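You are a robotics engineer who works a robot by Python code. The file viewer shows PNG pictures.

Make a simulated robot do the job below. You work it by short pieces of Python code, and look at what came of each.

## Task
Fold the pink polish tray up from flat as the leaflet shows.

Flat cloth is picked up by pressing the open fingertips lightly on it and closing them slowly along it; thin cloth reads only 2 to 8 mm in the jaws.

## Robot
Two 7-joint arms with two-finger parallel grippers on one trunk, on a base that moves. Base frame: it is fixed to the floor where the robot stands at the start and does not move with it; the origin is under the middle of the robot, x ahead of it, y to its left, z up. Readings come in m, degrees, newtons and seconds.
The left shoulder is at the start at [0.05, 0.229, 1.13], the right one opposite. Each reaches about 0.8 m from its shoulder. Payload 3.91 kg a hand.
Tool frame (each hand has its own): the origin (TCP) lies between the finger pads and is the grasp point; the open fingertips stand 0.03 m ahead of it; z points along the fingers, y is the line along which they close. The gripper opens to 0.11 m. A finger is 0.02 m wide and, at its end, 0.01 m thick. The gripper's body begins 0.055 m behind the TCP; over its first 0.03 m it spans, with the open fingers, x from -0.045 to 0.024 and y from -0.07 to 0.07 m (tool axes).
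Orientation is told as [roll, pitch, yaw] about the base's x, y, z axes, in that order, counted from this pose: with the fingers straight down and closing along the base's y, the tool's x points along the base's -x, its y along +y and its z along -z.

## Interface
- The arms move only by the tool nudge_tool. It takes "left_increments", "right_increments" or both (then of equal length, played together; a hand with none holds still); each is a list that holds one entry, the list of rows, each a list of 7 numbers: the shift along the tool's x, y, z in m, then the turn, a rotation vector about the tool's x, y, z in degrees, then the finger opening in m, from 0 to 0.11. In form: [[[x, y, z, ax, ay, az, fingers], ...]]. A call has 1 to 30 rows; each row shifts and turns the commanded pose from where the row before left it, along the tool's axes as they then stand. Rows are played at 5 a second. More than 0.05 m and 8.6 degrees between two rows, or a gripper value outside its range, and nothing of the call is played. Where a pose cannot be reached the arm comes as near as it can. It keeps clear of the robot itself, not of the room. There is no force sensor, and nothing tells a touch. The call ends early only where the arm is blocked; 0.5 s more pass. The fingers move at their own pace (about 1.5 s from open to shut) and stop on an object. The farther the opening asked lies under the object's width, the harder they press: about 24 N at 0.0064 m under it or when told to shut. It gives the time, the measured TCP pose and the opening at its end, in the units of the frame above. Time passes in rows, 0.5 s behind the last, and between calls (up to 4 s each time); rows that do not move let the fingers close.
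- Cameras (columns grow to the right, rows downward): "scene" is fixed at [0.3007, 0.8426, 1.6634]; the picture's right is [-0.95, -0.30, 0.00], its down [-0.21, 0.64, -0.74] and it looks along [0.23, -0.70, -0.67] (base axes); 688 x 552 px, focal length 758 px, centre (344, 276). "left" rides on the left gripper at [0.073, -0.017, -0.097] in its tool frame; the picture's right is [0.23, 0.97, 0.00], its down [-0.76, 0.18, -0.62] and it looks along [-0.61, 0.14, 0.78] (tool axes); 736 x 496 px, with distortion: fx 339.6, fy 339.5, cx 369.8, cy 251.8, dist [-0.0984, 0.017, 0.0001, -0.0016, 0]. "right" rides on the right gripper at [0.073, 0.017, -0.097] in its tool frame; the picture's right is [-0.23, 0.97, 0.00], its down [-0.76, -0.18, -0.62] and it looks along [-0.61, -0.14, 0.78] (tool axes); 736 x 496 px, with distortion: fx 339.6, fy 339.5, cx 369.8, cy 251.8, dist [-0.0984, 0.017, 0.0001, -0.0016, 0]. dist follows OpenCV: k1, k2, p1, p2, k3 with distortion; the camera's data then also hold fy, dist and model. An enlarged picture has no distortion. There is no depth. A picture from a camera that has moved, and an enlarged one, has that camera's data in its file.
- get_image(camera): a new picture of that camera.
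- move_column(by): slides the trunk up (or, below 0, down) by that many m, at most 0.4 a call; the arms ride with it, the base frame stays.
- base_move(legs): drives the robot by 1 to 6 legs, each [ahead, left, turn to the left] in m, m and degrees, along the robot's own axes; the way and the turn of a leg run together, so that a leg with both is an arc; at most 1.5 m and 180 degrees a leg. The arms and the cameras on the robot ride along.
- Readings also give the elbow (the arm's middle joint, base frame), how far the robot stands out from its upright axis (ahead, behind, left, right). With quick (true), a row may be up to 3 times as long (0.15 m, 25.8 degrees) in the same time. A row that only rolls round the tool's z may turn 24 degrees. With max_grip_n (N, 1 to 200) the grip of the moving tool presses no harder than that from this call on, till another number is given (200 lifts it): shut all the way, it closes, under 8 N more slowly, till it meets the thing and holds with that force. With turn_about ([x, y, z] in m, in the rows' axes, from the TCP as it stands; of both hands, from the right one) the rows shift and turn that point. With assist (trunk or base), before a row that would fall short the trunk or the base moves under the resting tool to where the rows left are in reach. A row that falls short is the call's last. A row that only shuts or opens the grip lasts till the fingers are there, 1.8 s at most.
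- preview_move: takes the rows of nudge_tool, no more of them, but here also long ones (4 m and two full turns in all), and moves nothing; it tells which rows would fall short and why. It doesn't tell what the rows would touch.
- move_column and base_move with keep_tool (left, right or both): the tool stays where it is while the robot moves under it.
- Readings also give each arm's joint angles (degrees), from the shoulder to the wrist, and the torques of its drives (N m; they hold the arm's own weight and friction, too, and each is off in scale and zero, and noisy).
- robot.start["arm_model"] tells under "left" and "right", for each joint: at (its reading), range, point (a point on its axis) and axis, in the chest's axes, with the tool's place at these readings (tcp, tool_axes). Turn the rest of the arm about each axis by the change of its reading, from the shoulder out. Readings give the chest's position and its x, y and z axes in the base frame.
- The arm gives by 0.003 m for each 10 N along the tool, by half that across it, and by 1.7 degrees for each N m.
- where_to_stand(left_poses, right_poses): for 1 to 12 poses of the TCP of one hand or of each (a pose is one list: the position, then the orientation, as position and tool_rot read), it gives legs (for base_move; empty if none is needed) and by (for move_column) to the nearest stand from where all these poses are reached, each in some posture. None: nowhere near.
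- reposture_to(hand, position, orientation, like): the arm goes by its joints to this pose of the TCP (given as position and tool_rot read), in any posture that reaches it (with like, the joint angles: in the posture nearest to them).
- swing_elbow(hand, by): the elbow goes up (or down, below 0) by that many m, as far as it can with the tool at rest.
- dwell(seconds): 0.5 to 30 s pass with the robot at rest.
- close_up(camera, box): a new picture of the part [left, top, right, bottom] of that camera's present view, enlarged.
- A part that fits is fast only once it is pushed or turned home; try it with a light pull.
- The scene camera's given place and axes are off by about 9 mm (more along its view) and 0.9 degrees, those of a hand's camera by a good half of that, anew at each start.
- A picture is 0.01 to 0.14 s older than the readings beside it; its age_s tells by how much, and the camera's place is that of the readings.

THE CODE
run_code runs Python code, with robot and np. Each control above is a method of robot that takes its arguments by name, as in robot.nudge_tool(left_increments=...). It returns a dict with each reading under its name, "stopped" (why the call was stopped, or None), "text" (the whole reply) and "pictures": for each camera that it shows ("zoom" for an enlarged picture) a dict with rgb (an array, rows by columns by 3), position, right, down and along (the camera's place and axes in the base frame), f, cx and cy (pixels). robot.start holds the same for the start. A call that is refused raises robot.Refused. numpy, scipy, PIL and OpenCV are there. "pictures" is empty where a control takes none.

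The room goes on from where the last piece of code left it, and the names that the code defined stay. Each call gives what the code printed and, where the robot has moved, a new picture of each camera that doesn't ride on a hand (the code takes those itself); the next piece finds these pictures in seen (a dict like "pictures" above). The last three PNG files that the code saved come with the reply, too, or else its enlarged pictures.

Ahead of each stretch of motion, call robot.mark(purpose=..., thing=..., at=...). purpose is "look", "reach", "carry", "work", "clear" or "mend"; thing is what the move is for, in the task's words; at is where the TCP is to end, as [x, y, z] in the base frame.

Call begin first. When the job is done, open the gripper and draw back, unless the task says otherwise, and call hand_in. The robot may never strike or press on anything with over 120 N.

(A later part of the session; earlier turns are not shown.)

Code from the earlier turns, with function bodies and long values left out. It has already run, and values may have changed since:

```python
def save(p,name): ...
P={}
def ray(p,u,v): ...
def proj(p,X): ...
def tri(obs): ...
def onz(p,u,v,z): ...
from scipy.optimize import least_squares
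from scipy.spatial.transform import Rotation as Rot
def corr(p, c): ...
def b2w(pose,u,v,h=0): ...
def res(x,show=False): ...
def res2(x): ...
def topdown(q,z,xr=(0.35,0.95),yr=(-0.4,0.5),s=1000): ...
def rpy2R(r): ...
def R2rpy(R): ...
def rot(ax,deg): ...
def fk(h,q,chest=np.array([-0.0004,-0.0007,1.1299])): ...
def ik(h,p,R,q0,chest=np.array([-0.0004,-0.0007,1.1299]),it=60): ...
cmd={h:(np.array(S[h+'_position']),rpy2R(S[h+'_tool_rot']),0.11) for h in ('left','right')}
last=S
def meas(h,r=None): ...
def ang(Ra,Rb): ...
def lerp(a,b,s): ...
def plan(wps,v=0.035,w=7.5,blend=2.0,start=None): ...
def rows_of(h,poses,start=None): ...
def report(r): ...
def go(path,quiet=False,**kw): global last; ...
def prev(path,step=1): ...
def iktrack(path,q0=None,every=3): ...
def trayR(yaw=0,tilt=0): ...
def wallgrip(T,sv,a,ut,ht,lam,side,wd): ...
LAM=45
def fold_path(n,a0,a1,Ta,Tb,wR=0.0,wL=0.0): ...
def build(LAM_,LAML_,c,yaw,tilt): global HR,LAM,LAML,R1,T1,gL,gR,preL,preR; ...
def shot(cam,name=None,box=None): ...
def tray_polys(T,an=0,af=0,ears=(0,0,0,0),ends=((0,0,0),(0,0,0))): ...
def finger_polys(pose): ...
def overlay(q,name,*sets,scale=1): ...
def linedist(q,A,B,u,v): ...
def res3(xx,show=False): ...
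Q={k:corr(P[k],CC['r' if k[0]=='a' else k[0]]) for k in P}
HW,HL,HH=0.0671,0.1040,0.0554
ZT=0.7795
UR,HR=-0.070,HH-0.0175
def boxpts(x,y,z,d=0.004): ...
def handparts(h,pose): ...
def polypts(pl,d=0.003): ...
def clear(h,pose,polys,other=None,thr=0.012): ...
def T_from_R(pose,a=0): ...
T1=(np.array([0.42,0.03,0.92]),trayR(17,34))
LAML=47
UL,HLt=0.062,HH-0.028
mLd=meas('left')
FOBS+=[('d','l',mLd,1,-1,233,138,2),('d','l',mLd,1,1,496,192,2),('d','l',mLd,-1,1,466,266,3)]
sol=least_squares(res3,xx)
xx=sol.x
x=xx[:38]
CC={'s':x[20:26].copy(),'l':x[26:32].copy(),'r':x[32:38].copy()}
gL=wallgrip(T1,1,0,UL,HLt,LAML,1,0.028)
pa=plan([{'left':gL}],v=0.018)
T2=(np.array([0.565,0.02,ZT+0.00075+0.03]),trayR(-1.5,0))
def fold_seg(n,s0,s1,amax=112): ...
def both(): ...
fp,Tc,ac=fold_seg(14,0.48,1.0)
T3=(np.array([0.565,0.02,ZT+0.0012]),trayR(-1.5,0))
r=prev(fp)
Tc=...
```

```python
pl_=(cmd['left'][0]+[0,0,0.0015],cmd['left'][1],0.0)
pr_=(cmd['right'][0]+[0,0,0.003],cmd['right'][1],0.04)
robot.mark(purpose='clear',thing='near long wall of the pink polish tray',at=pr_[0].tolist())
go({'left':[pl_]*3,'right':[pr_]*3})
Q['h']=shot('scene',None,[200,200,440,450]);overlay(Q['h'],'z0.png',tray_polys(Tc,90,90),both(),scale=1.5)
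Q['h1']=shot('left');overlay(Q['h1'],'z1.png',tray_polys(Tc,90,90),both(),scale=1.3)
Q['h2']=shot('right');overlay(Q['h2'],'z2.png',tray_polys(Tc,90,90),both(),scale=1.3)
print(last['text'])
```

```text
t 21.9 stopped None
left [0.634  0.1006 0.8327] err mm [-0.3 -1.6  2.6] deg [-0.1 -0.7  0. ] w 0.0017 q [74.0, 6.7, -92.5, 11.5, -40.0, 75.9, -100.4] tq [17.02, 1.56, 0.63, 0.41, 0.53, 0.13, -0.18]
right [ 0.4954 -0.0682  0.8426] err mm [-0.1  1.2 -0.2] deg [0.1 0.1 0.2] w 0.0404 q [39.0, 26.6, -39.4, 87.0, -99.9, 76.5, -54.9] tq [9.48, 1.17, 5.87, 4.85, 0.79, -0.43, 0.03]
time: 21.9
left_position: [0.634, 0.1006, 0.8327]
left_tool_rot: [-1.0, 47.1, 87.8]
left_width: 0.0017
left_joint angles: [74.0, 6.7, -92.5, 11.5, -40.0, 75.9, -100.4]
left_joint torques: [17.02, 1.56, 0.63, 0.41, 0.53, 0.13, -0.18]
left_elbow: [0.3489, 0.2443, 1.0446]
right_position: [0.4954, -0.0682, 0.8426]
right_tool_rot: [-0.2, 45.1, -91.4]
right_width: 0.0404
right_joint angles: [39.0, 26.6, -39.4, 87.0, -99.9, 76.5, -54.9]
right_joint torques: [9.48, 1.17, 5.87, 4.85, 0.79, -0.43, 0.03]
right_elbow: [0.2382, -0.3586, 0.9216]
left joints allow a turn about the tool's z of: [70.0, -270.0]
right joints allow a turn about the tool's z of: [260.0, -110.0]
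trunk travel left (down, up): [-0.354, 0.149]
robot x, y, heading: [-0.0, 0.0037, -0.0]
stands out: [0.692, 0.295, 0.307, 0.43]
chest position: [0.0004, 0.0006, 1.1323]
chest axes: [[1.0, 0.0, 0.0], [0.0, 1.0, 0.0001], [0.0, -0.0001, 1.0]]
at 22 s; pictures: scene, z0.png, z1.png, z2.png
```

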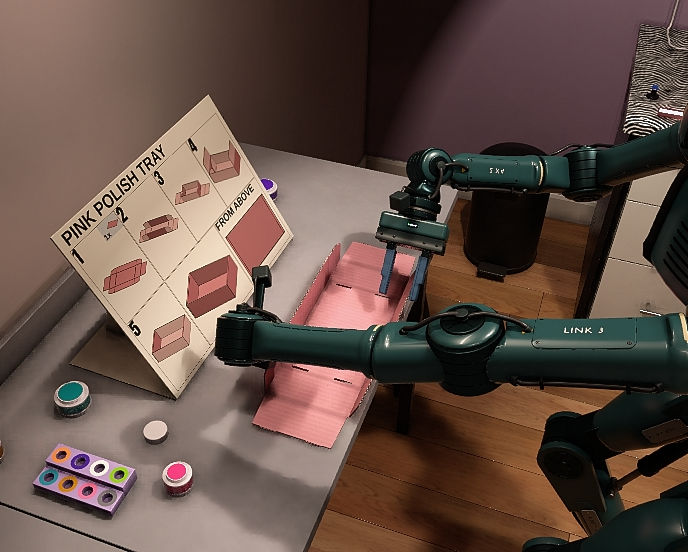

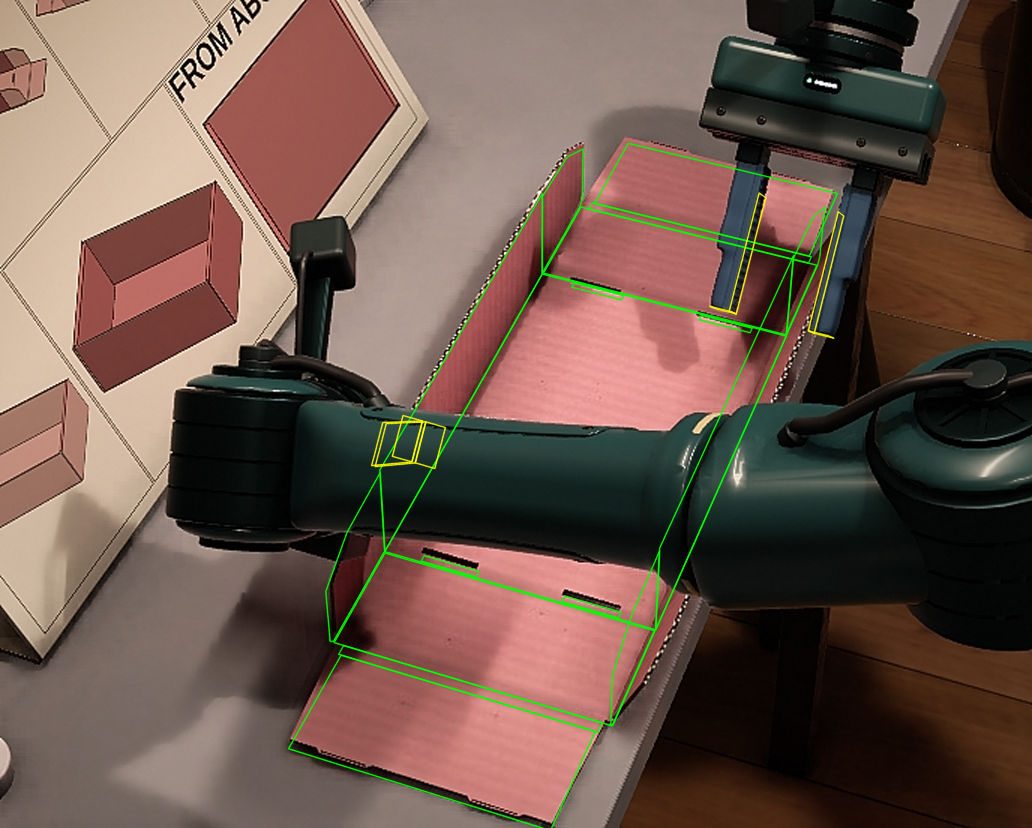

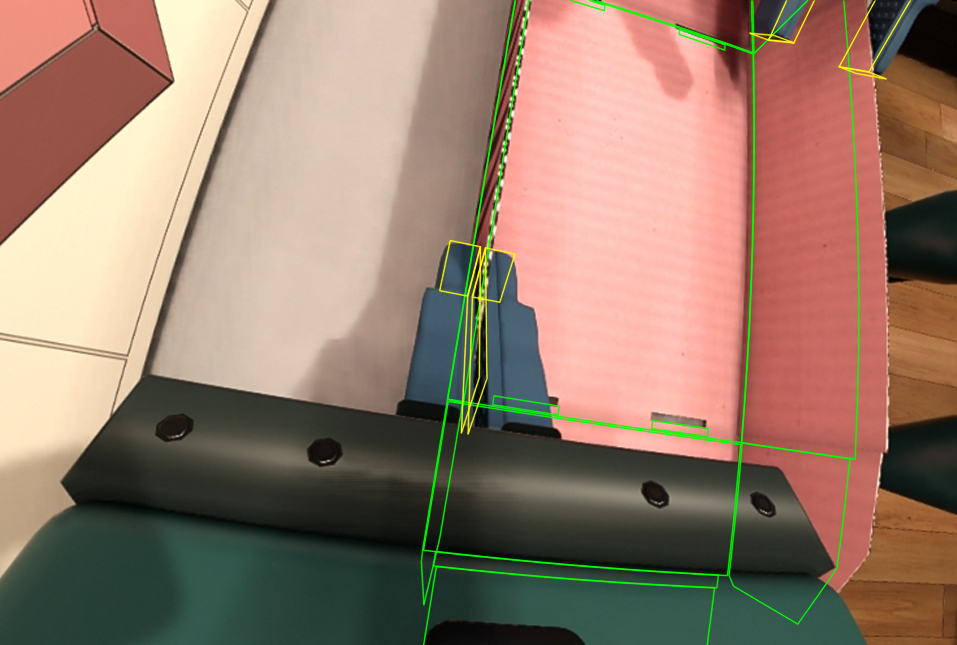

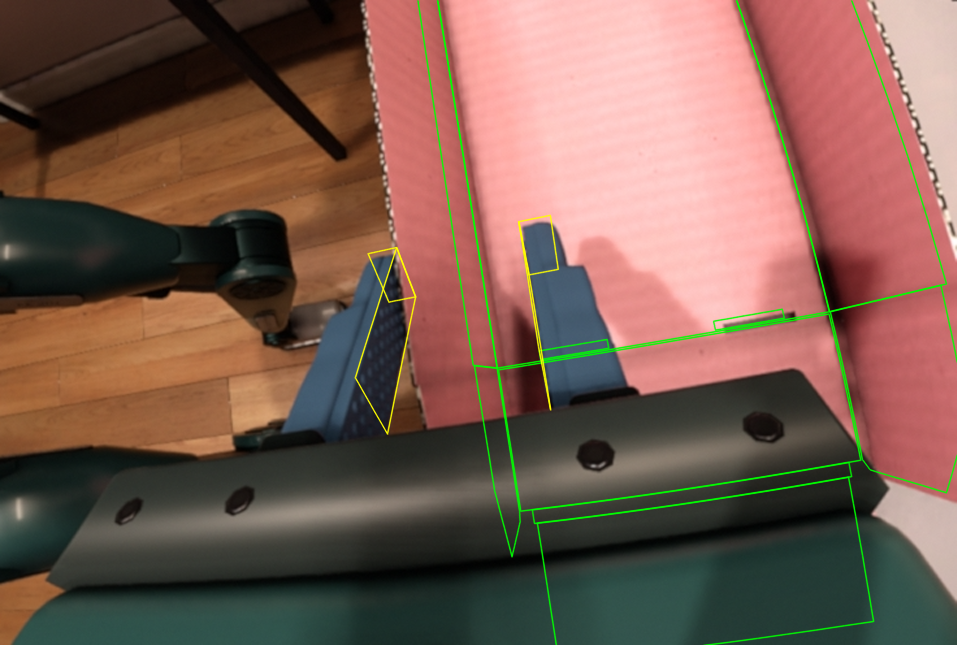

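```python
pr_=(cmd['right'][0],cmd['right'][1],0.09)
robot.mark(purpose='clear',thing='near long wall of the pink polish tray',at=pr_[0].tolist())
go({'right':[pr_]})
Q['i']=shot('scene',None,[200,200,440,450]);overlay(Q['i'],'z0.png',tray_polys(Tc,60,90),both(),scale=1.5)
Q['i1']=shot('left');overlay(Q['i1'],'z1.png',tray_polys(Tc,60,90),both(),scale=1.3)
Q['i2']=shot('right');overlay(Q['i2'],'z2.png',tray_polys(Tc,60,90),both(),scale=1.3)
```

```text
t 23.1 stopped None
left [0.6336 0.101  0.8324] err mm [-0.7 -1.2  2.3] deg [-0.1 -0.5  0.1] w 0.0017 q [73.9, 6.6, -92.5, 11.3, -39.9, 76.1, -100.5] tq [17.07, 0.68, 0.66, 0.59, 0.55, 0.02, -0.11]
right [ 0.4955 -0.068   0.8428] err mm [-0.   1.4 -0. ] deg [0.1 0.1 0.2] w 0.09 q [39.0, 26.6, -39.4, 86.9, -99.9, 76.5, -54.9] tq [8.78, 1.7, 6.04, 5.21, 0.79, -0.4, 0.05]
at 23 s; pictures: scene, z0.png, z1.png, z2.png
```

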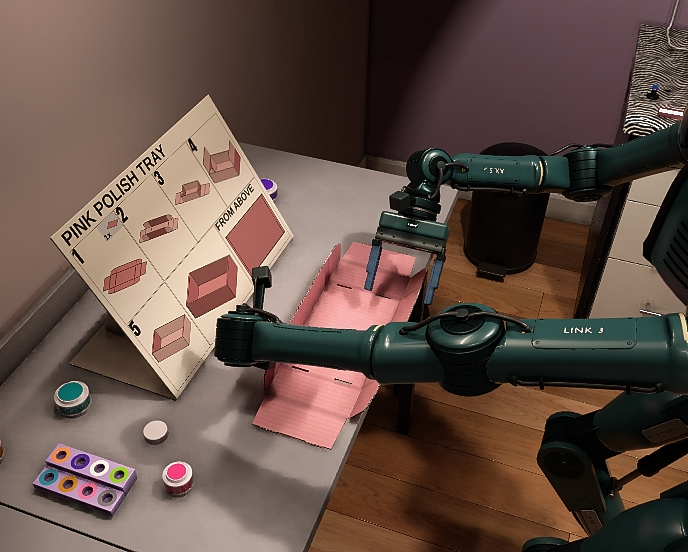

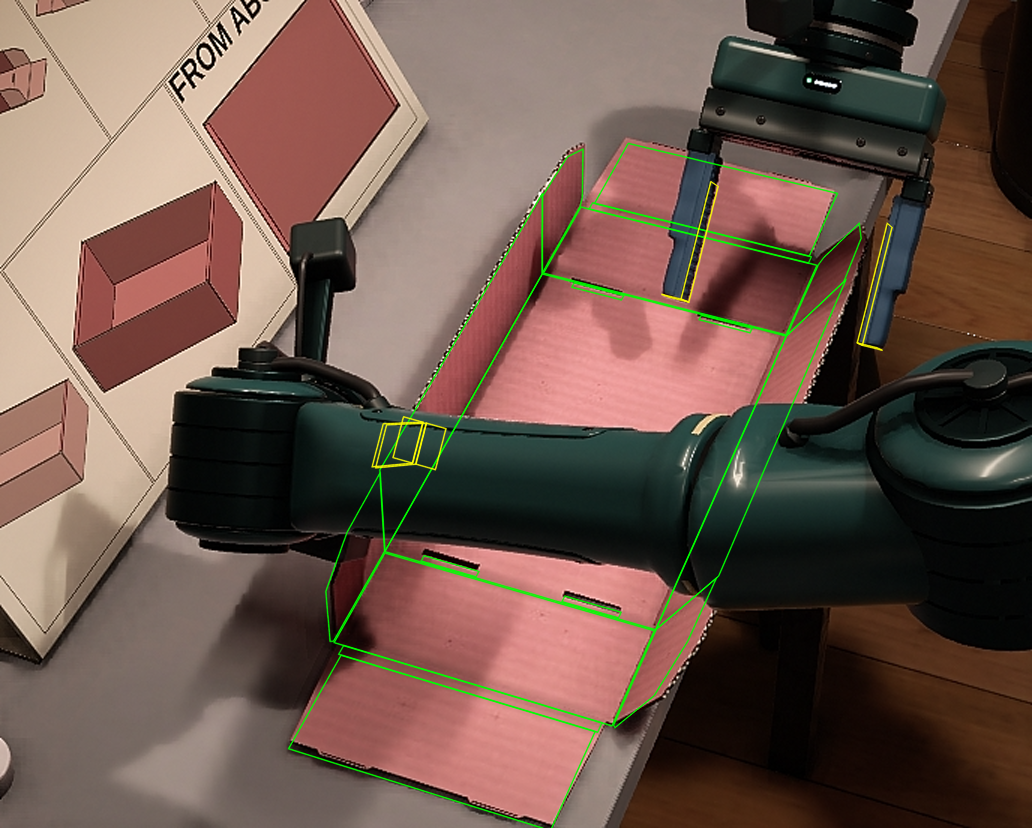

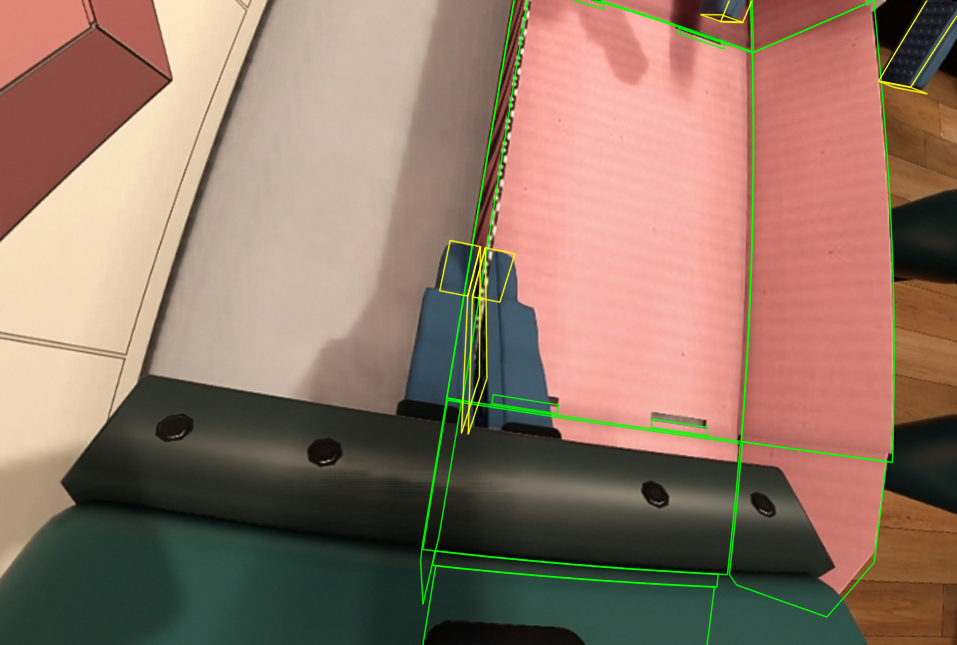

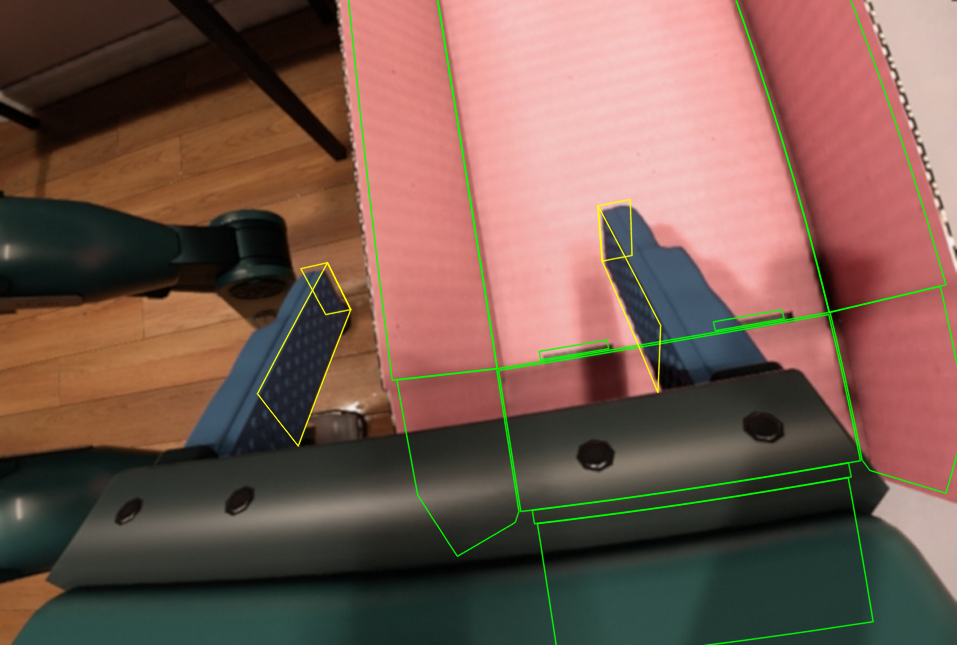

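```python
q=corr(P['r0'],CC['r'])
for u,v in[(575,47),(302,97),(190,142),(275,195)]: print('leg',onz(q,u,v,0))
q=corr(P['l0'],CC['l']);print('leg',onz(q,418,68,0))
print('wheel',onz(Q['i2'],360/1.3,420/1.3,0.05),onz(Q['h2'],342/1.3,320/1.3,0.05))
def fit_tray(obs,T,an,af,ears=(0,0,0,0),ends=((0,0,0),(0,0,0)),free=('T','an','af'),show=True):
    """obs: (cam, poly, i, j or None, u, v): a vertex i, or a point on the edge i-j"""
    def unpack(z):
        TT=(T[0]+z[:3],Rot.from_rotvec(z[3:6]).as_matrix()@T[1])
        return TT,an+z[6],af+z[7],tuple(np.array(ears)+z[8:12]),tuple(map(tuple,np.array(ends)+z[12:18].reshape(2,3)))
    sg=np.r_[[0.005,0.005,0.002,0.01,0.01,0.05] if 'T' in free else [1e-6]*6,[30 if k in free else 1e-4 for k in('an','af','e0','e1','e2','e3','r0','r1','r2','l0','l1','l2')]]
    def f(zz):
        pl=tray_polys(*unpack(zz*sg));o=[]
        for q,k,i,j,u,v in obs:
            ro,rd=ray(q,u,v)
            if j is None:
                X=pl[k][i]-ro;e=X-rd*(X@rd);o+=list(e/0.0007)
            else:
                n=np.cross(rd,pl[k][j]-pl[k][i]);n/=np.linalg.norm(n);o.append(n@(pl[k][i]-ro)/0.0007)
        return np.r_[o,zz]
    s=least_squares(f,np.zeros(18));out=unpack(s.x*sg)
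    if show: print('cost',round(s.cost,1),'c',out[0][0],'rpy',Rot.from_matrix(out[0][1]).as_euler('xyz',degrees=True).round(1),'walls',round(out[1],1),round(out[2],1),'ears',np.round(out[3],1),'ends',np.round(out[4],1).tolist())
    return out
Q['j']=shot('scene','z0.png',[240,230,440,460])
Q['j2']=shot('right','z1.png');Q['j1']=shot('left','z2.png')
```

```text
leg [0.5469 0.4298 0.    ]
leg [ 0.5185 -0.4088  0.    ]
leg [ 0.5615 -0.8302  0.    ]
leg [ 0.8243 -0.6229  0.    ]
leg [0.5441 0.4258 0.    ]
wheel [ 0.0915 -0.1126  0.05  ] [0.083  0.1128 0.05  ]
at 23 s; pictures: z0.png, z1.png, z2.png
```

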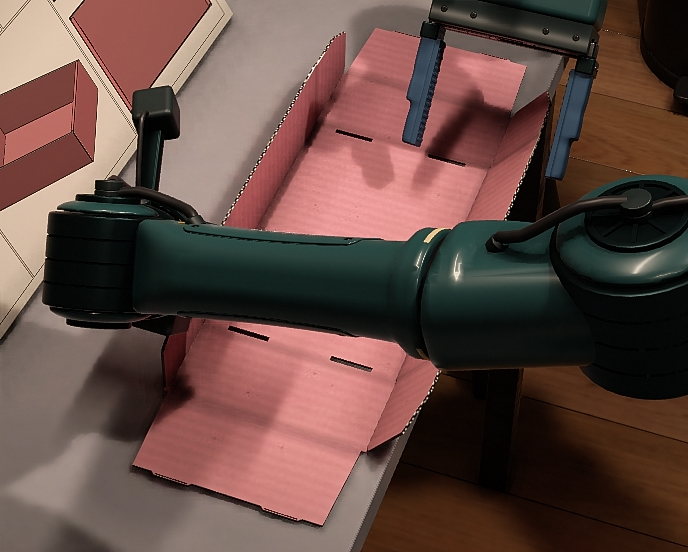

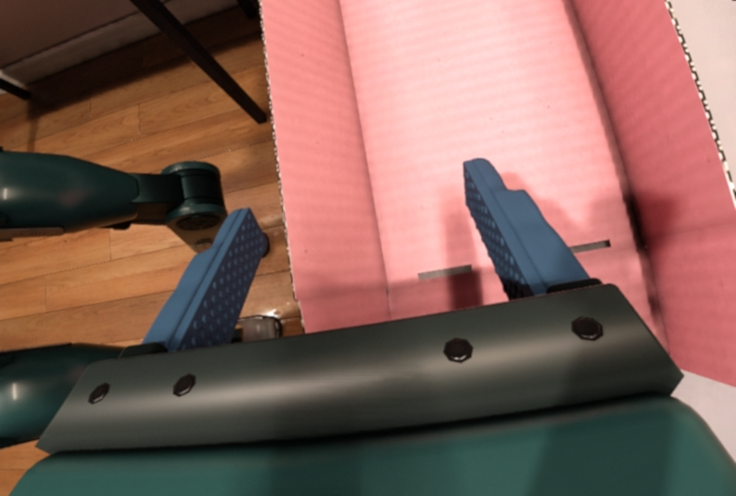

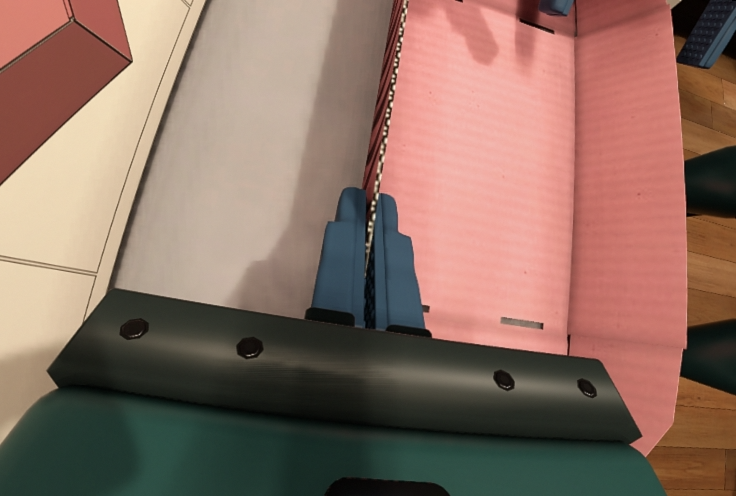

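```python
qj,qj1,qj2=Q['j'],Q['j1'],Q['j2']
obs=[(qj,'flap1',1,None,132,465),(qj,'flap1',2,None,323,524),(qj,'flap-1',1,None,375,28),(qj,'flap-1',2,None,525,65),(qj,'ear-11',3,None,343,32),(qj,'ear-1-1',3,None,547,91),(qj,'ear1-1',3,None,404,432),
(qj2,'wall-1',1,2,262,50),(qj2,'wall-1',1,2,294,290),(qj2,'wall1',1,2,680,40),(qj2,'wall1',1,2,728,165),(qj1,'wall1',1,2,404,10),(qj1,'wall1',1,2,378,185),(qj1,'wall-1',1,None,687,348),(qj1,'wall-1',1,2,672,30)]
st=fit_tray(obs,Tc,60,90)
robot.mark(purpose='reach',thing='pink polish tray (step nearer, hands kept in place)',at=meas('left')[0].tolist())
last=robot.base_move(legs=[[0.09,0,0]],keep_tool='both');print(last['text']);report(last)
Q['k']=shot('scene',None,[200,200,440,450]);overlay(Q['k'],'z0.png',tray_polys(*st),both(),scale=1.5)
Q['k1']=shot('left');overlay(Q['k1'],'z1.png',tray_polys(*st),both(),scale=1.3)
Q['k2']=shot('right');overlay(Q['k2'],'z2.png',tray_polys(*st),both(),scale=1.3)
```

```text
cost 11.3 c [0.5661 0.018  0.7826] rpy [ 0.3 -1.  -1. ] walls 52.4 89.7 ears [ 0.  0.  0. -0.] ends [[-0.0, -0.0, -0.0], [-0.0, -0.0, -0.0]]
time: 25.4
left_position: [0.6328, 0.1004, 0.832]
left_tool_rot: [-0.8, 47.1, 88.0]
left_width: 0.0017
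left_joint angles: [74.8, 35.0, -96.9, 69.1, -46.6, 51.8, -81.2]
left_joint torques: [14.75, 2.02, 4.39, 1.05, 0.5, -0.07, -0.12]
left_elbow: [0.394, 0.3867, 1.06]
right_position: [0.4939, -0.0692, 0.8429]
right_tool_rot: [-0.2, 45.1, -91.5]
right_width: 0.09
right_joint angles: [27.7, 35.6, -39.3, 109.4, -103.0, 72.5, -44.3]
right_joint torques: [6.06, 2.39, 5.77, 4.93, 0.69, -0.53, 0.01]
right_elbow: [0.273, -0.3987, 0.9086]
trunk travel left (down, up): [-0.353, 0.15]
robot x, y, heading: [0.0878, -0.002, 0.0]
stands out: [0.602, 0.295, 0.456, 0.472]
chest position: [0.0898, 0.0007, 1.1336]
chest axes: [[1.0, 0.0, -0.0002], [0.0, 1.0, 0.0], [0.0002, 0.0, 1.0]]
t 25.4 stopped None
left [0.6328 0.1004 0.832 ] err mm [-1.5 -1.8  1.9] deg [-0.1 -0.5  0.1] w 0.0017 q [74.8, 35.0, -96.9, 69.1, -46.6, 51.8, -81.2] tq [14.75, 2.02, 4.39, 1.05, 0.5, -0.07, -0.12]
right [ 0.4939 -0.0692  0.8429] err mm [-1.6  0.2  0.1] deg [0.1 0.1 0.1] w 0.09 q [27.7, 35.6, -39.3, 109.4, -103.0, 72.5, -44.3] tq [6.06, 2.39, 5.77, 4.93, 0.69, -0.53, 0.01]
at 25 s; pictures: scene, z0.png, z1.png, z2.png
```

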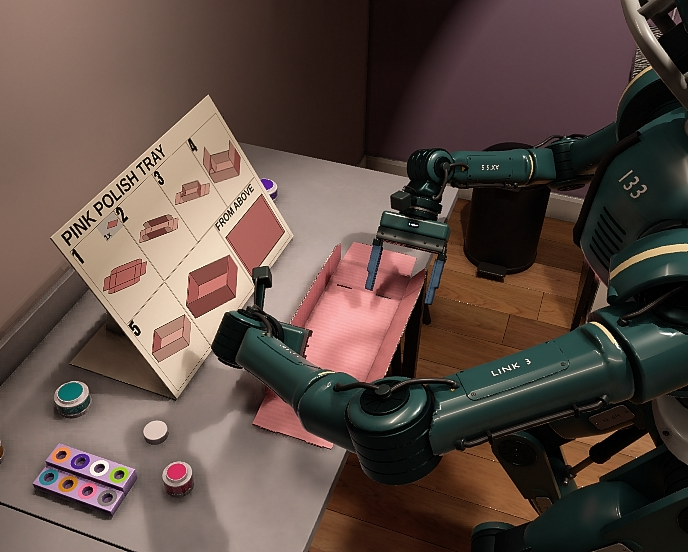

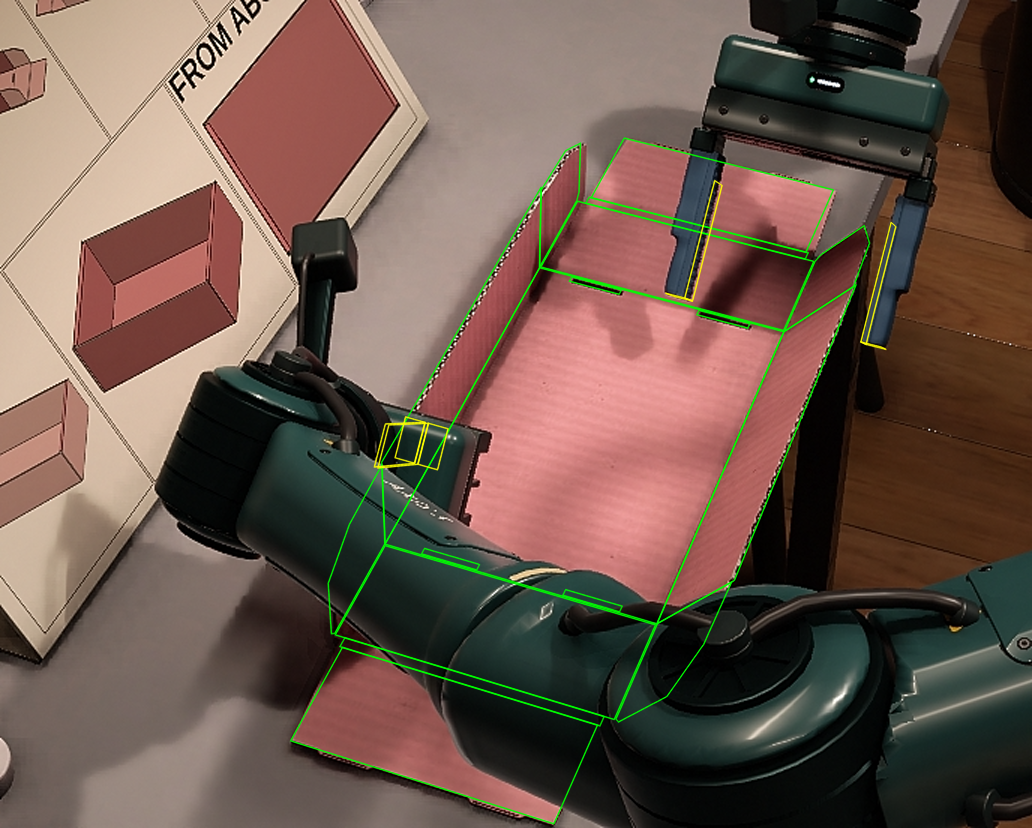

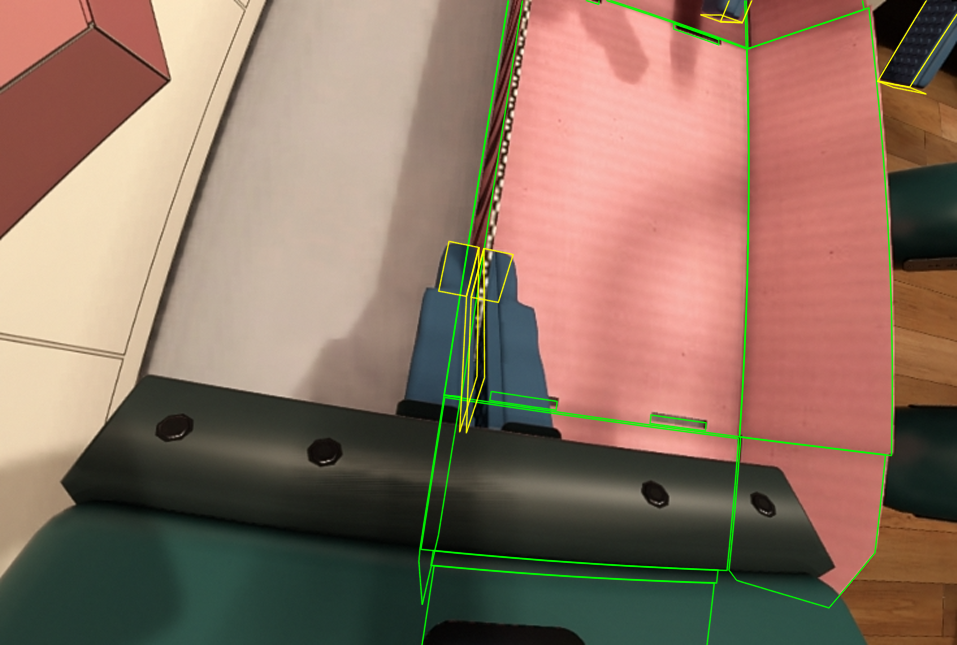

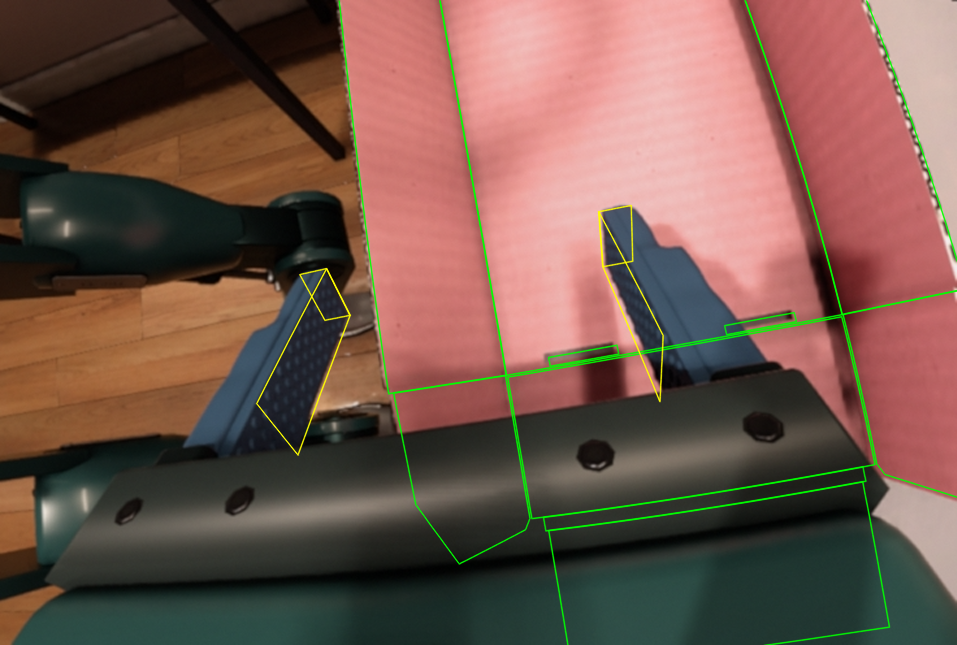

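```python
cmd['left']=(np.array([0.6334,0.1007,0.8323]),meas('left')[1],0.0)
cmd['right']=(cmd['right'][0]+[-0.0007,0.0005,0],cmd['right'][1],0.09)
TT=(np.array([0.5657,0.018,0.7812]),trayR(-1.2,0))
def tpose(T,side,u,v,z,lam,wd,fin=0):
    """closing along v, leaning outward by lam; (u,v,z): tip centre, v of the pad of finger fin (-1 near, +1 far, 0 middle)"""
    c,Rb=T;ev,eu,en=Rb.T;cl,sl=np.cos(np.radians(lam)),np.sin(np.radians(lam))
    zz=-en*cl-side*eu*sl;xx=en*sl-side*eu*cl
    tip=c+u*eu+(v-fin*wd/2)*ev+z*en
    return (tip-0.03*zz,np.stack([xx,np.cross(zz,xx),zz],1),wd)
def wall_push(T,side,sv,u,a,lam,wd,r=0.04):
    ar=np.radians(a);dz=0.0095*np.sin(np.radians(lam))
    if a<90: v=HH*np.cos(ar)+0.001;z=HH*np.sin(ar)-(HH-r)
    else: v=r*np.cos(ar)+0.001*np.sin(ar);z=r*np.sin(ar)-0.001*np.cos(ar)
    return tpose(T,side,u,sv*(HW+v),z+dz,lam,wd,sv)
wps=[{'right':wall_push(TT,-1,-1,-0.06,48,45,0.065),'n':2}]
for a in range(60,156,5): wps.append({'right':wall_push(TT,-1,-1,-0.06+0.012*min(1,(a-48)/50),a,45,max(0.036,0.065-(a-48)*0.0006)),'n':0.55})
pa=plan(wps,blend=1.5)
for a in(60,90,120,155): print(a,clear('right',wall_push(TT,-1,-1,-0.048,a,45,0.036),tray_polys(TT,a,90),cmd['left']))
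r=prev(pa)
if 'every row' in r['text']:
    robot.mark(purpose='work',thing='near long wall of the pink polish tray (overbend its crease)',at=pa['right'][-1][0].tolist())
    go(pa)
    Q['k']=shot('scene',None,[200,200,440,450]);overlay(Q['k'],'z0.png',tray_polys(TT,155,90),both(),scale=1.5)
    Q['k1']=shot('left');overlay(Q['k1'],'z1.png',tray_polys(TT,155,90),both(),scale=1.3)
    Q['k2']=shot('right');overlay(Q['k2'],'z2.png',tray_polys(TT,155,90),both(),scale=1.3)
```

```text
60 ['f-1-wall-1:1']
90 ['f-1-wall-1:1']
120 ['f-1-wall-1:1']
155 ['f-1-wall-1:1']
15 rows: every row is in reach
t 28.8 stopped None
left [0.633  0.1007 0.8304] err mm [-0.4  0.  -1.9] deg [-0.  -0.2  0.3] w 0.0017 q [74.7, 35.0, -97.0, 69.2, -46.8, 51.3, -81.0] tq [15.15, 0.27, 4.88, 2.28, 0.79, 0.38, -0.11]
right [ 0.549  -0.051   0.8312] err mm [-2.  -0.1  4.3] deg [0.5 0.7 0.5] w 0.0372 q [35.0, 28.1, -41.6, 93.9, -101.5, 73.4, -51.0] tq [6.57, 2.62, 4.79, 2.12, -0.76, -0.66, -0.14]
at 30 s; pictures: scene, z0.png, z1.png, z2.png
```

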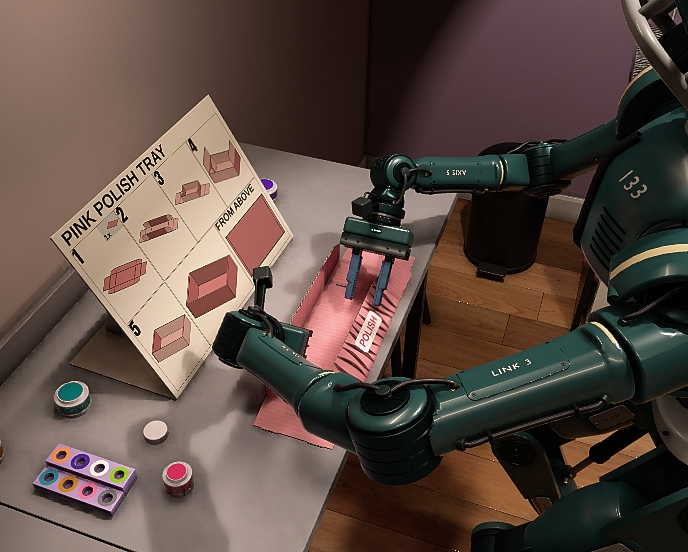

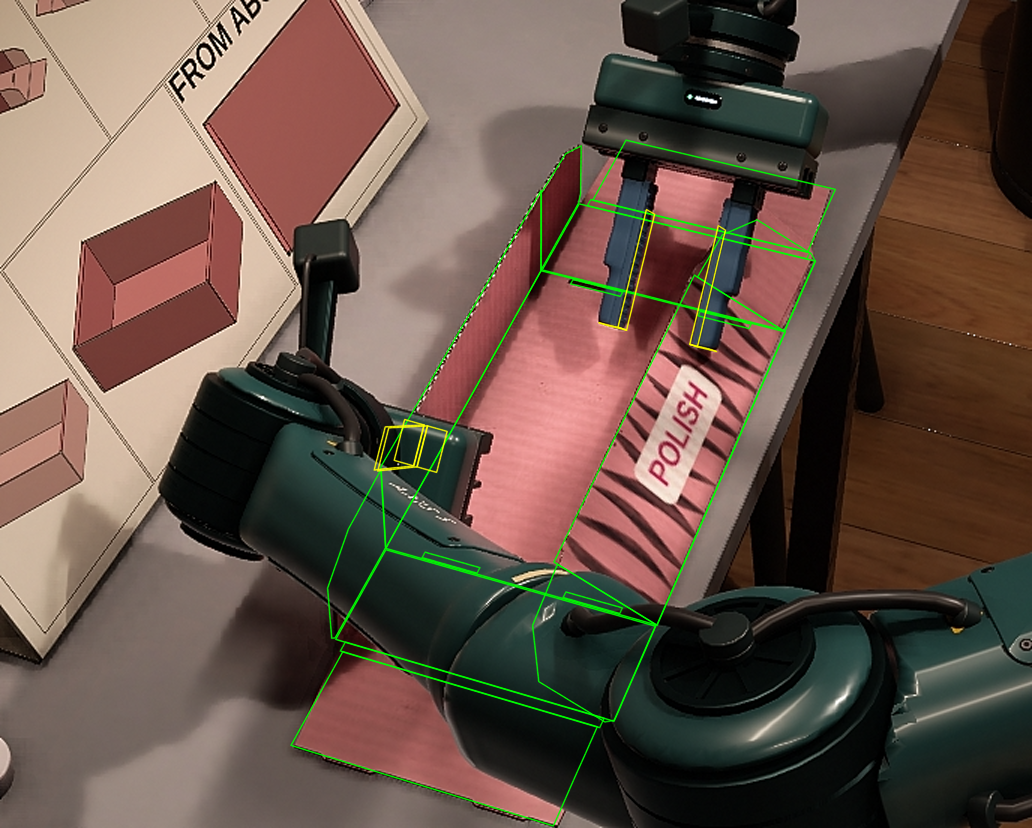

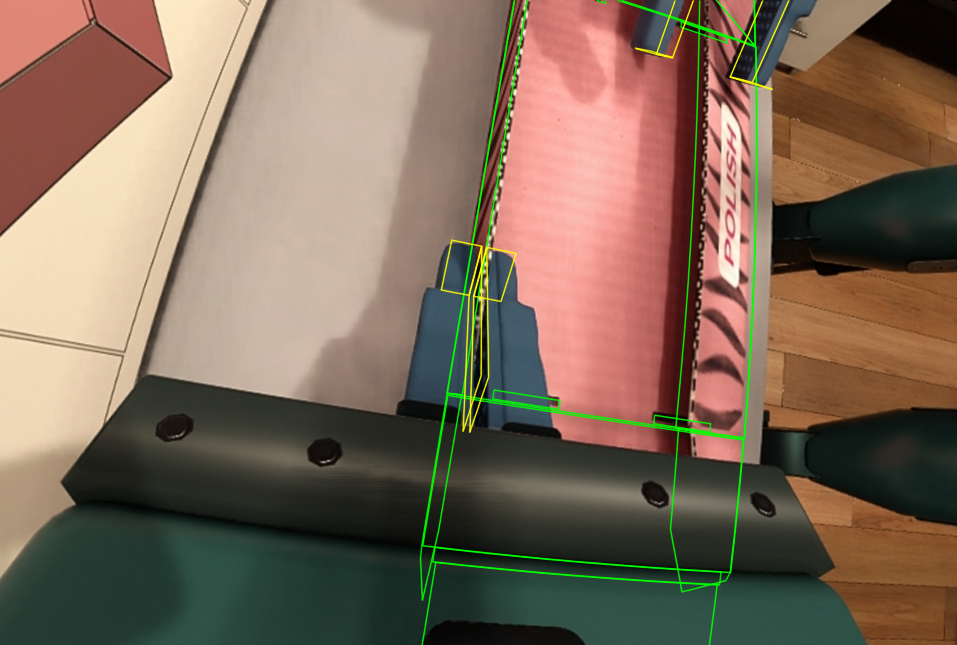

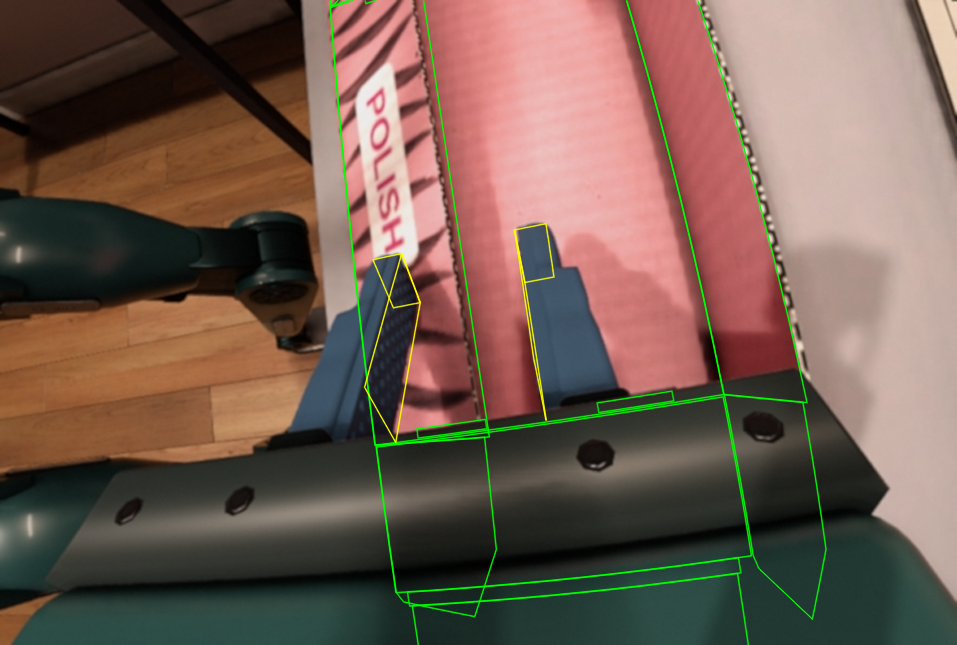

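```python
k1,k2=Q['k1'],Q['k2'];s=1.3
obs=[(k2,'wall-1',1,2,417/s,20/s),(k2,'wall-1',1,2,476/s,400/s),(k2,'wall1',1,2,712/s,30/s),(k2,'wall1',1,2,800/s,350/s),(k1,'wall-1',1,2,704/s,150/s),(k1,'wall-1',1,2,694/s,420/s),(k1,'wall1',1,2,525/s,20/s),(k1,'wall1',1,2,491/s,240/s)]
st=fit_tray(obs,TT,150,90)
wps=[]
for a in list(range(145,89,-10))+[80,68]: wps.append({'right':wall_push(TT,-1,-1,-0.048,a,45,0.036+max(0,120-a)*0.0002),'n':0.8})
pa=plan(wps,blend=1.5)
robot.mark(purpose='work',thing='near long wall of the pink polish tray (let it rise)',at=pa['right'][-1][0].tolist())
go(pa)
Q['k']=shot('scene',None,[200,200,440,450]);overlay(Q['k'],'z0.png',tray_polys(TT,90,90),both(),scale=1.5)
Q['k1']=shot('left');overlay(Q['k1'],'z1.png',tray_polys(TT,90,90),both(),scale=1.3)
Q['k2']=shot('right');overlay(Q['k2'],'z2.png',tray_polys(TT,90,90),both(),scale=1.3)
```

```text
cost 2.1 c [0.5648 0.0179 0.7828] rpy [ 0.4 -0.2 -0.6] walls 151.9 89.1 ears [0. 0. 0. 0.] ends [[0.0, 0.0, 0.0], [0.0, 0.0, 0.0]]
t 32.4 stopped None
left [0.6326 0.1007 0.8317] err mm [-0.8  0.  -0.6] deg [-0.  -0.1 -0. ] w 0.0017 q [74.8, 35.0, -96.9, 69.1, -46.5, 51.8, -81.2] tq [14.65, 2.13, 4.66, 0.91, 0.41, -0.21, -0.09]
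right [ 0.4983 -0.0497  0.8446] err mm [-0.3  0.1 -0.5] deg [0.  0.4 0.4] w 0.0455 q [30.0, 33.1, -41.8, 108.1, -104.2, 72.4, -42.5] tq [6.46, 1.44, 5.64, 4.91, 0.72, -0.53, 0.01]
at 32 s; pictures: scene, z0.png, z1.png, z2.png
```

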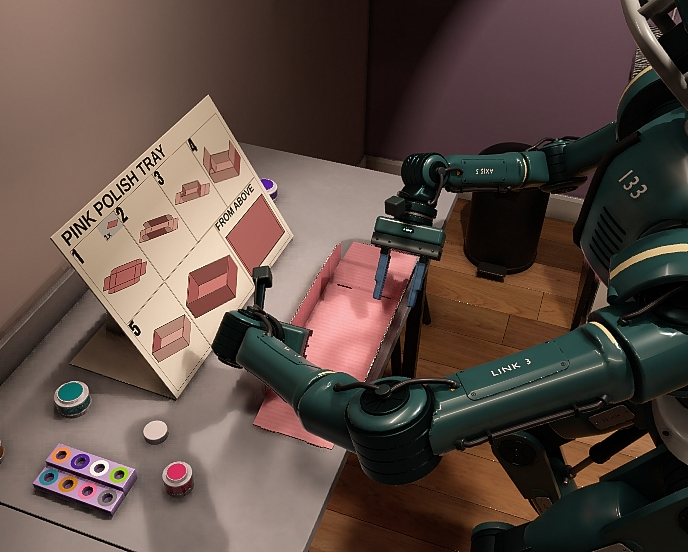

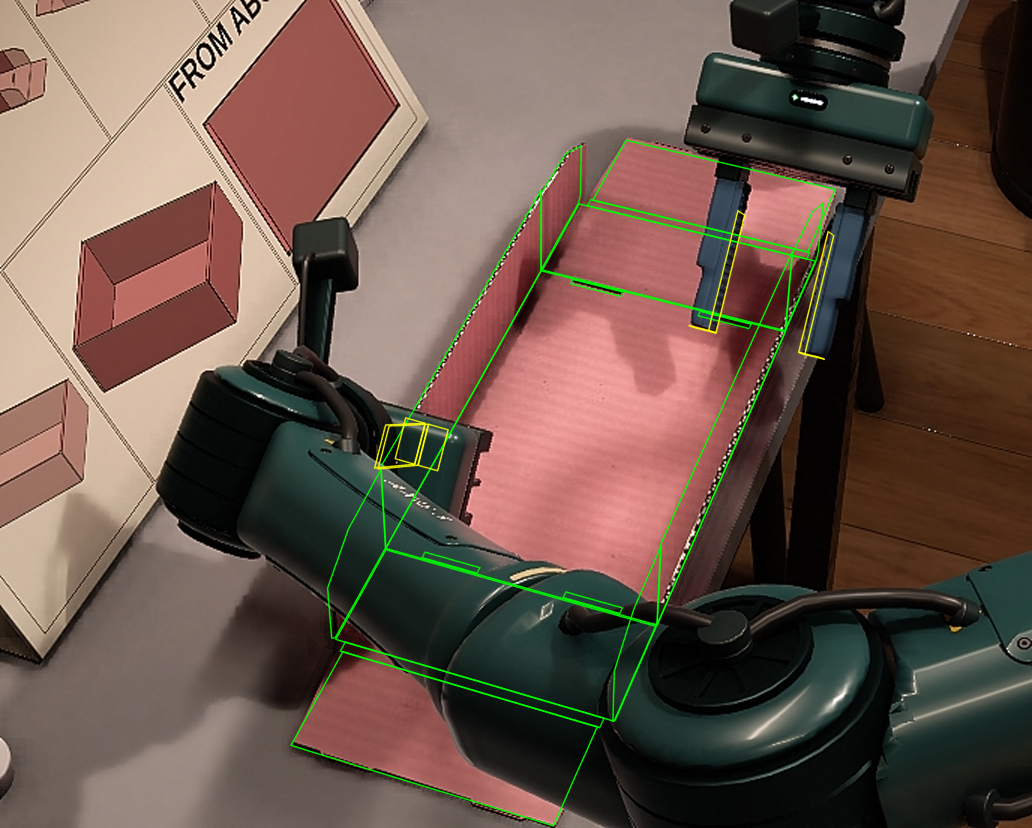

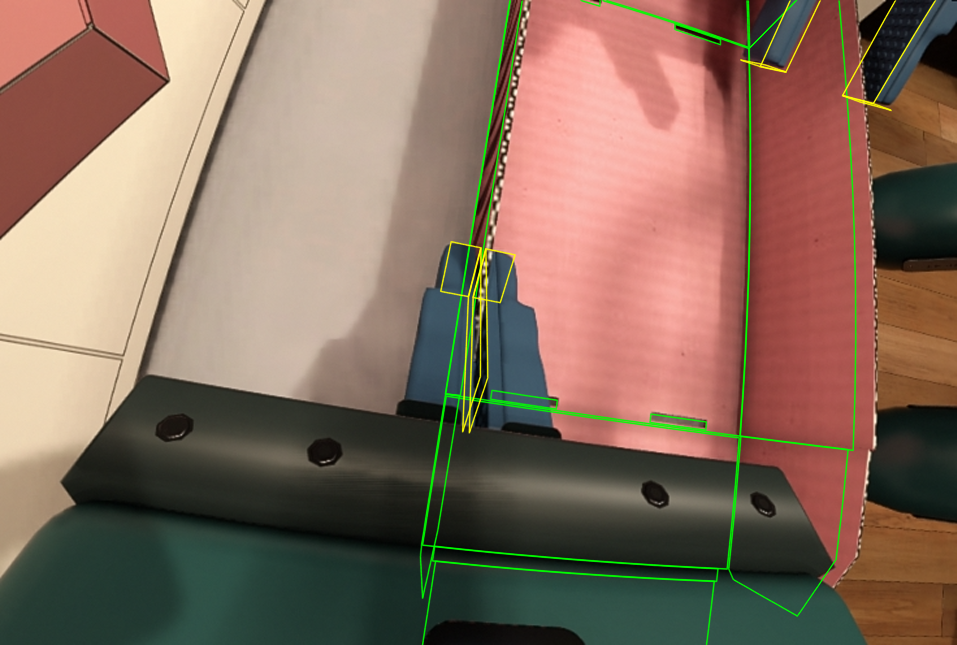

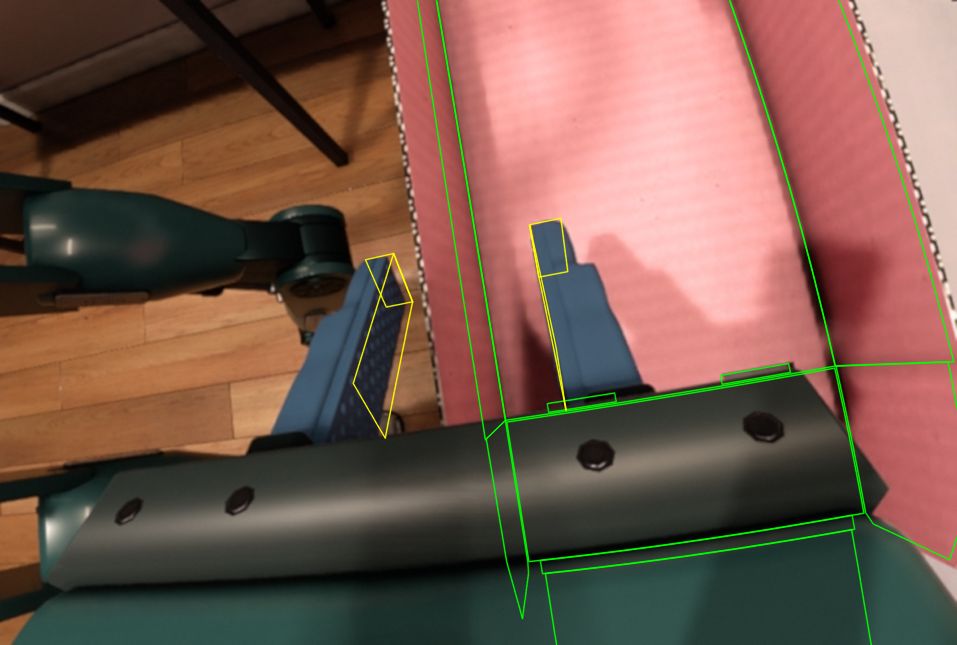

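```python
k1,k2=Q['k1'],Q['k2'];s=1.3
obs=[(k2,'wall-1',1,2,386/s,20/s),(k2,'wall-1',1,2,439/s,400/s),(k2,'wall1',1,2,862/s,30/s),(k2,'wall1',1,2,946/s,260/s),(k1,'wall-1',1,2,870/s,150/s),(k1,'wall-1',1,None,874/s,449/s),(k1,'wall1',1,2,525/s,20/s),(k1,'wall1',1,2,491/s,240/s),
(k2,'slot-11',1,None,722/s,385/s),(k1,'slot1-1',1,None,651/s,421/s),(k1,'slot1-1',2,None,707/s,428/s)]
st=fit_tray(obs,TT,80,90)
overlay(Q['k'],'z0.png',tray_polys(*st),both(),scale=1.5)
```

```text
cost 10.5 c [0.565  0.0173 0.7836] rpy [-0.6 -1.5 -1. ] walls 79.8 88.5 ears [0. 0. 0. 0.] ends [[0.0, 0.0, 0.0], [0.0, 0.0, 0.0]]
at 32 s; pictures: z0.png
```

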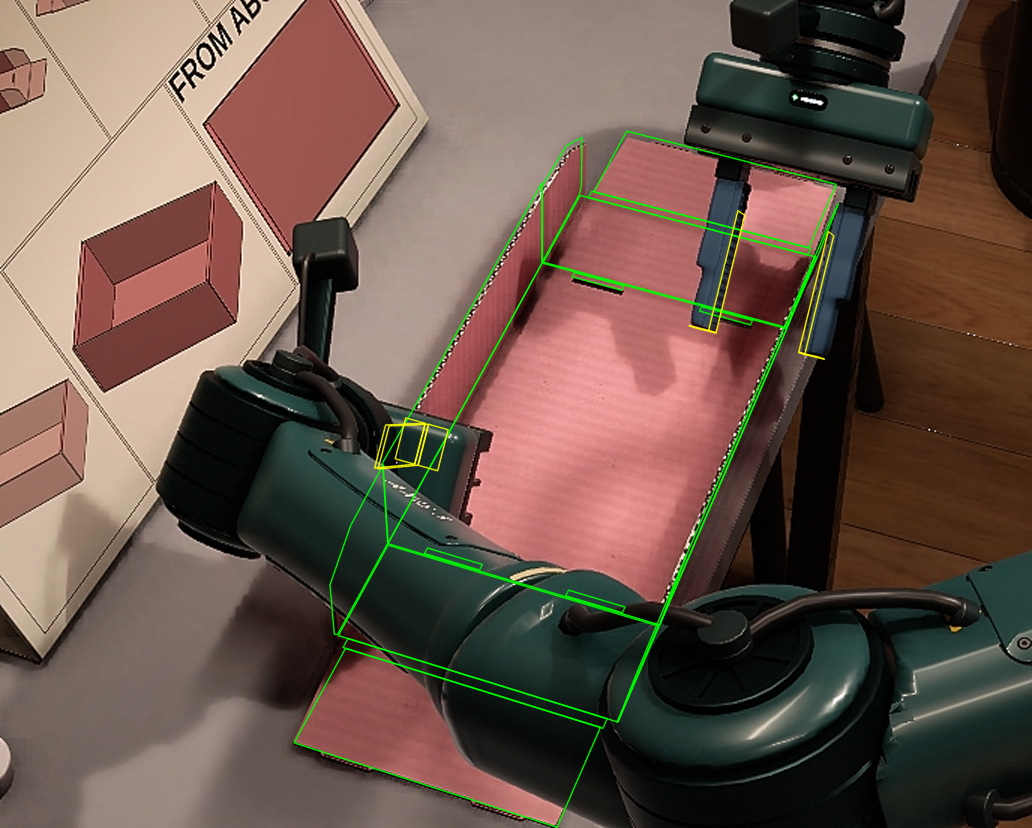

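```python
def wall_set(T,side,sv,u0,u1,a0,w0,amax=171):
    h='left' if side>0 else 'right';wps=[]
    for a in np.linspace(a0,amax,20):
        f=(a-a0)/(amax-a0)
        wps.append({h:wall_push(T,side,sv,u0+(u1-u0)*min(1,f*3),a,45,max(0.036,w0+(0.036-w0)*f*3),r=0.04+0.004*f),'n':0.55+0.2*f})
    return wps
wps=wall_set(TT,-1,-1,-0.048,-0.045,76,0.045)
print(clear('right',wps[-1]['right'],tray_polys(TT,168,90),cmd['left']))
pa=plan(wps,blend=1.5)
robot.mark(purpose='work',thing='near long wall of the pink polish tray (overbend its crease)',at=pa['right'][-1][0].tolist())
go(pa)
Q['m1']=shot('left');overlay(Q['m1'],'z0.png',tray_polys(TT,165,90),both(),scale=1.3)
wps=[]
for a in list(range(160,89,-10))+[78]: wps.append({'right':wall_push(TT,-1,-1,-0.045,a,45,0.036,r=0.04+0.004*max(0,a-100)/70),'n':0.8})
pa=plan(wps,blend=1.5)
robot.mark(purpose='work',thing='near long wall of the pink polish tray (let it rise)',at=pa['right'][-1][0].tolist())
go(pa)
Q['k1']=shot('left');overlay(Q['k1'],'z1.png',tray_polys(TT,90,90),both(),scale=1.3)
Q['k2']=shot('right');overlay(Q['k2'],'z2.png',tray_polys(TT,90,90),both(),scale=1.3)
```

```text
['f-1-base:8', 'f-1-wall-1:0', 'f-1-TABLE:9', 'f1-base:8', 'f1-TABLE:9', 'body-ear-11:6']
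t 35.9 stopped None
left [0.6335 0.1021 0.8292] err mm [ 0.1  1.4 -3.1] deg [ 0.3 -0.4  0.4] w 0.0017 q [74.6, 35.1, -97.1, 69.1, -46.9, 51.1, -81.1] tq [16.26, -0.02, 6.23, 3.43, 1.39, 0.64, -0.09]
right [ 0.5553 -0.0469  0.8275] err mm [-3.2  1.2 10.5] deg [1.1 0.8 0.5] w 0.0375 q [35.6, 26.8, -41.8, 91.4, -101.0, 73.2, -52.4] tq [3.11, 4.21, 1.84, -1.47, -2.62, -0.6, -0.27]
t 38.5 stopped None
left [0.6324 0.1008 0.8318] err mm [-1.   0.1 -0.5] deg [-0.1  0.  -0. ] w 0.0017 q [74.8, 35.0, -96.9, 69.1, -46.5, 51.8, -81.2] tq [14.5, 1.55, 4.7, 0.9, 0.36, -0.18, -0.11]
right [ 0.5024 -0.0469  0.8483] err mm [-0.3  0.   0.4] deg [ 0.   0.1 -0. ] w 0.036 q [30.9, 32.5, -42.0, 107.6, -104.5, 72.5, -42.0] tq [7.06, 1.98, 5.8, 5.34, 0.72, -0.42, 0.09]
at 38 s; pictures: scene, z0.png, z1.png, z2.png
```

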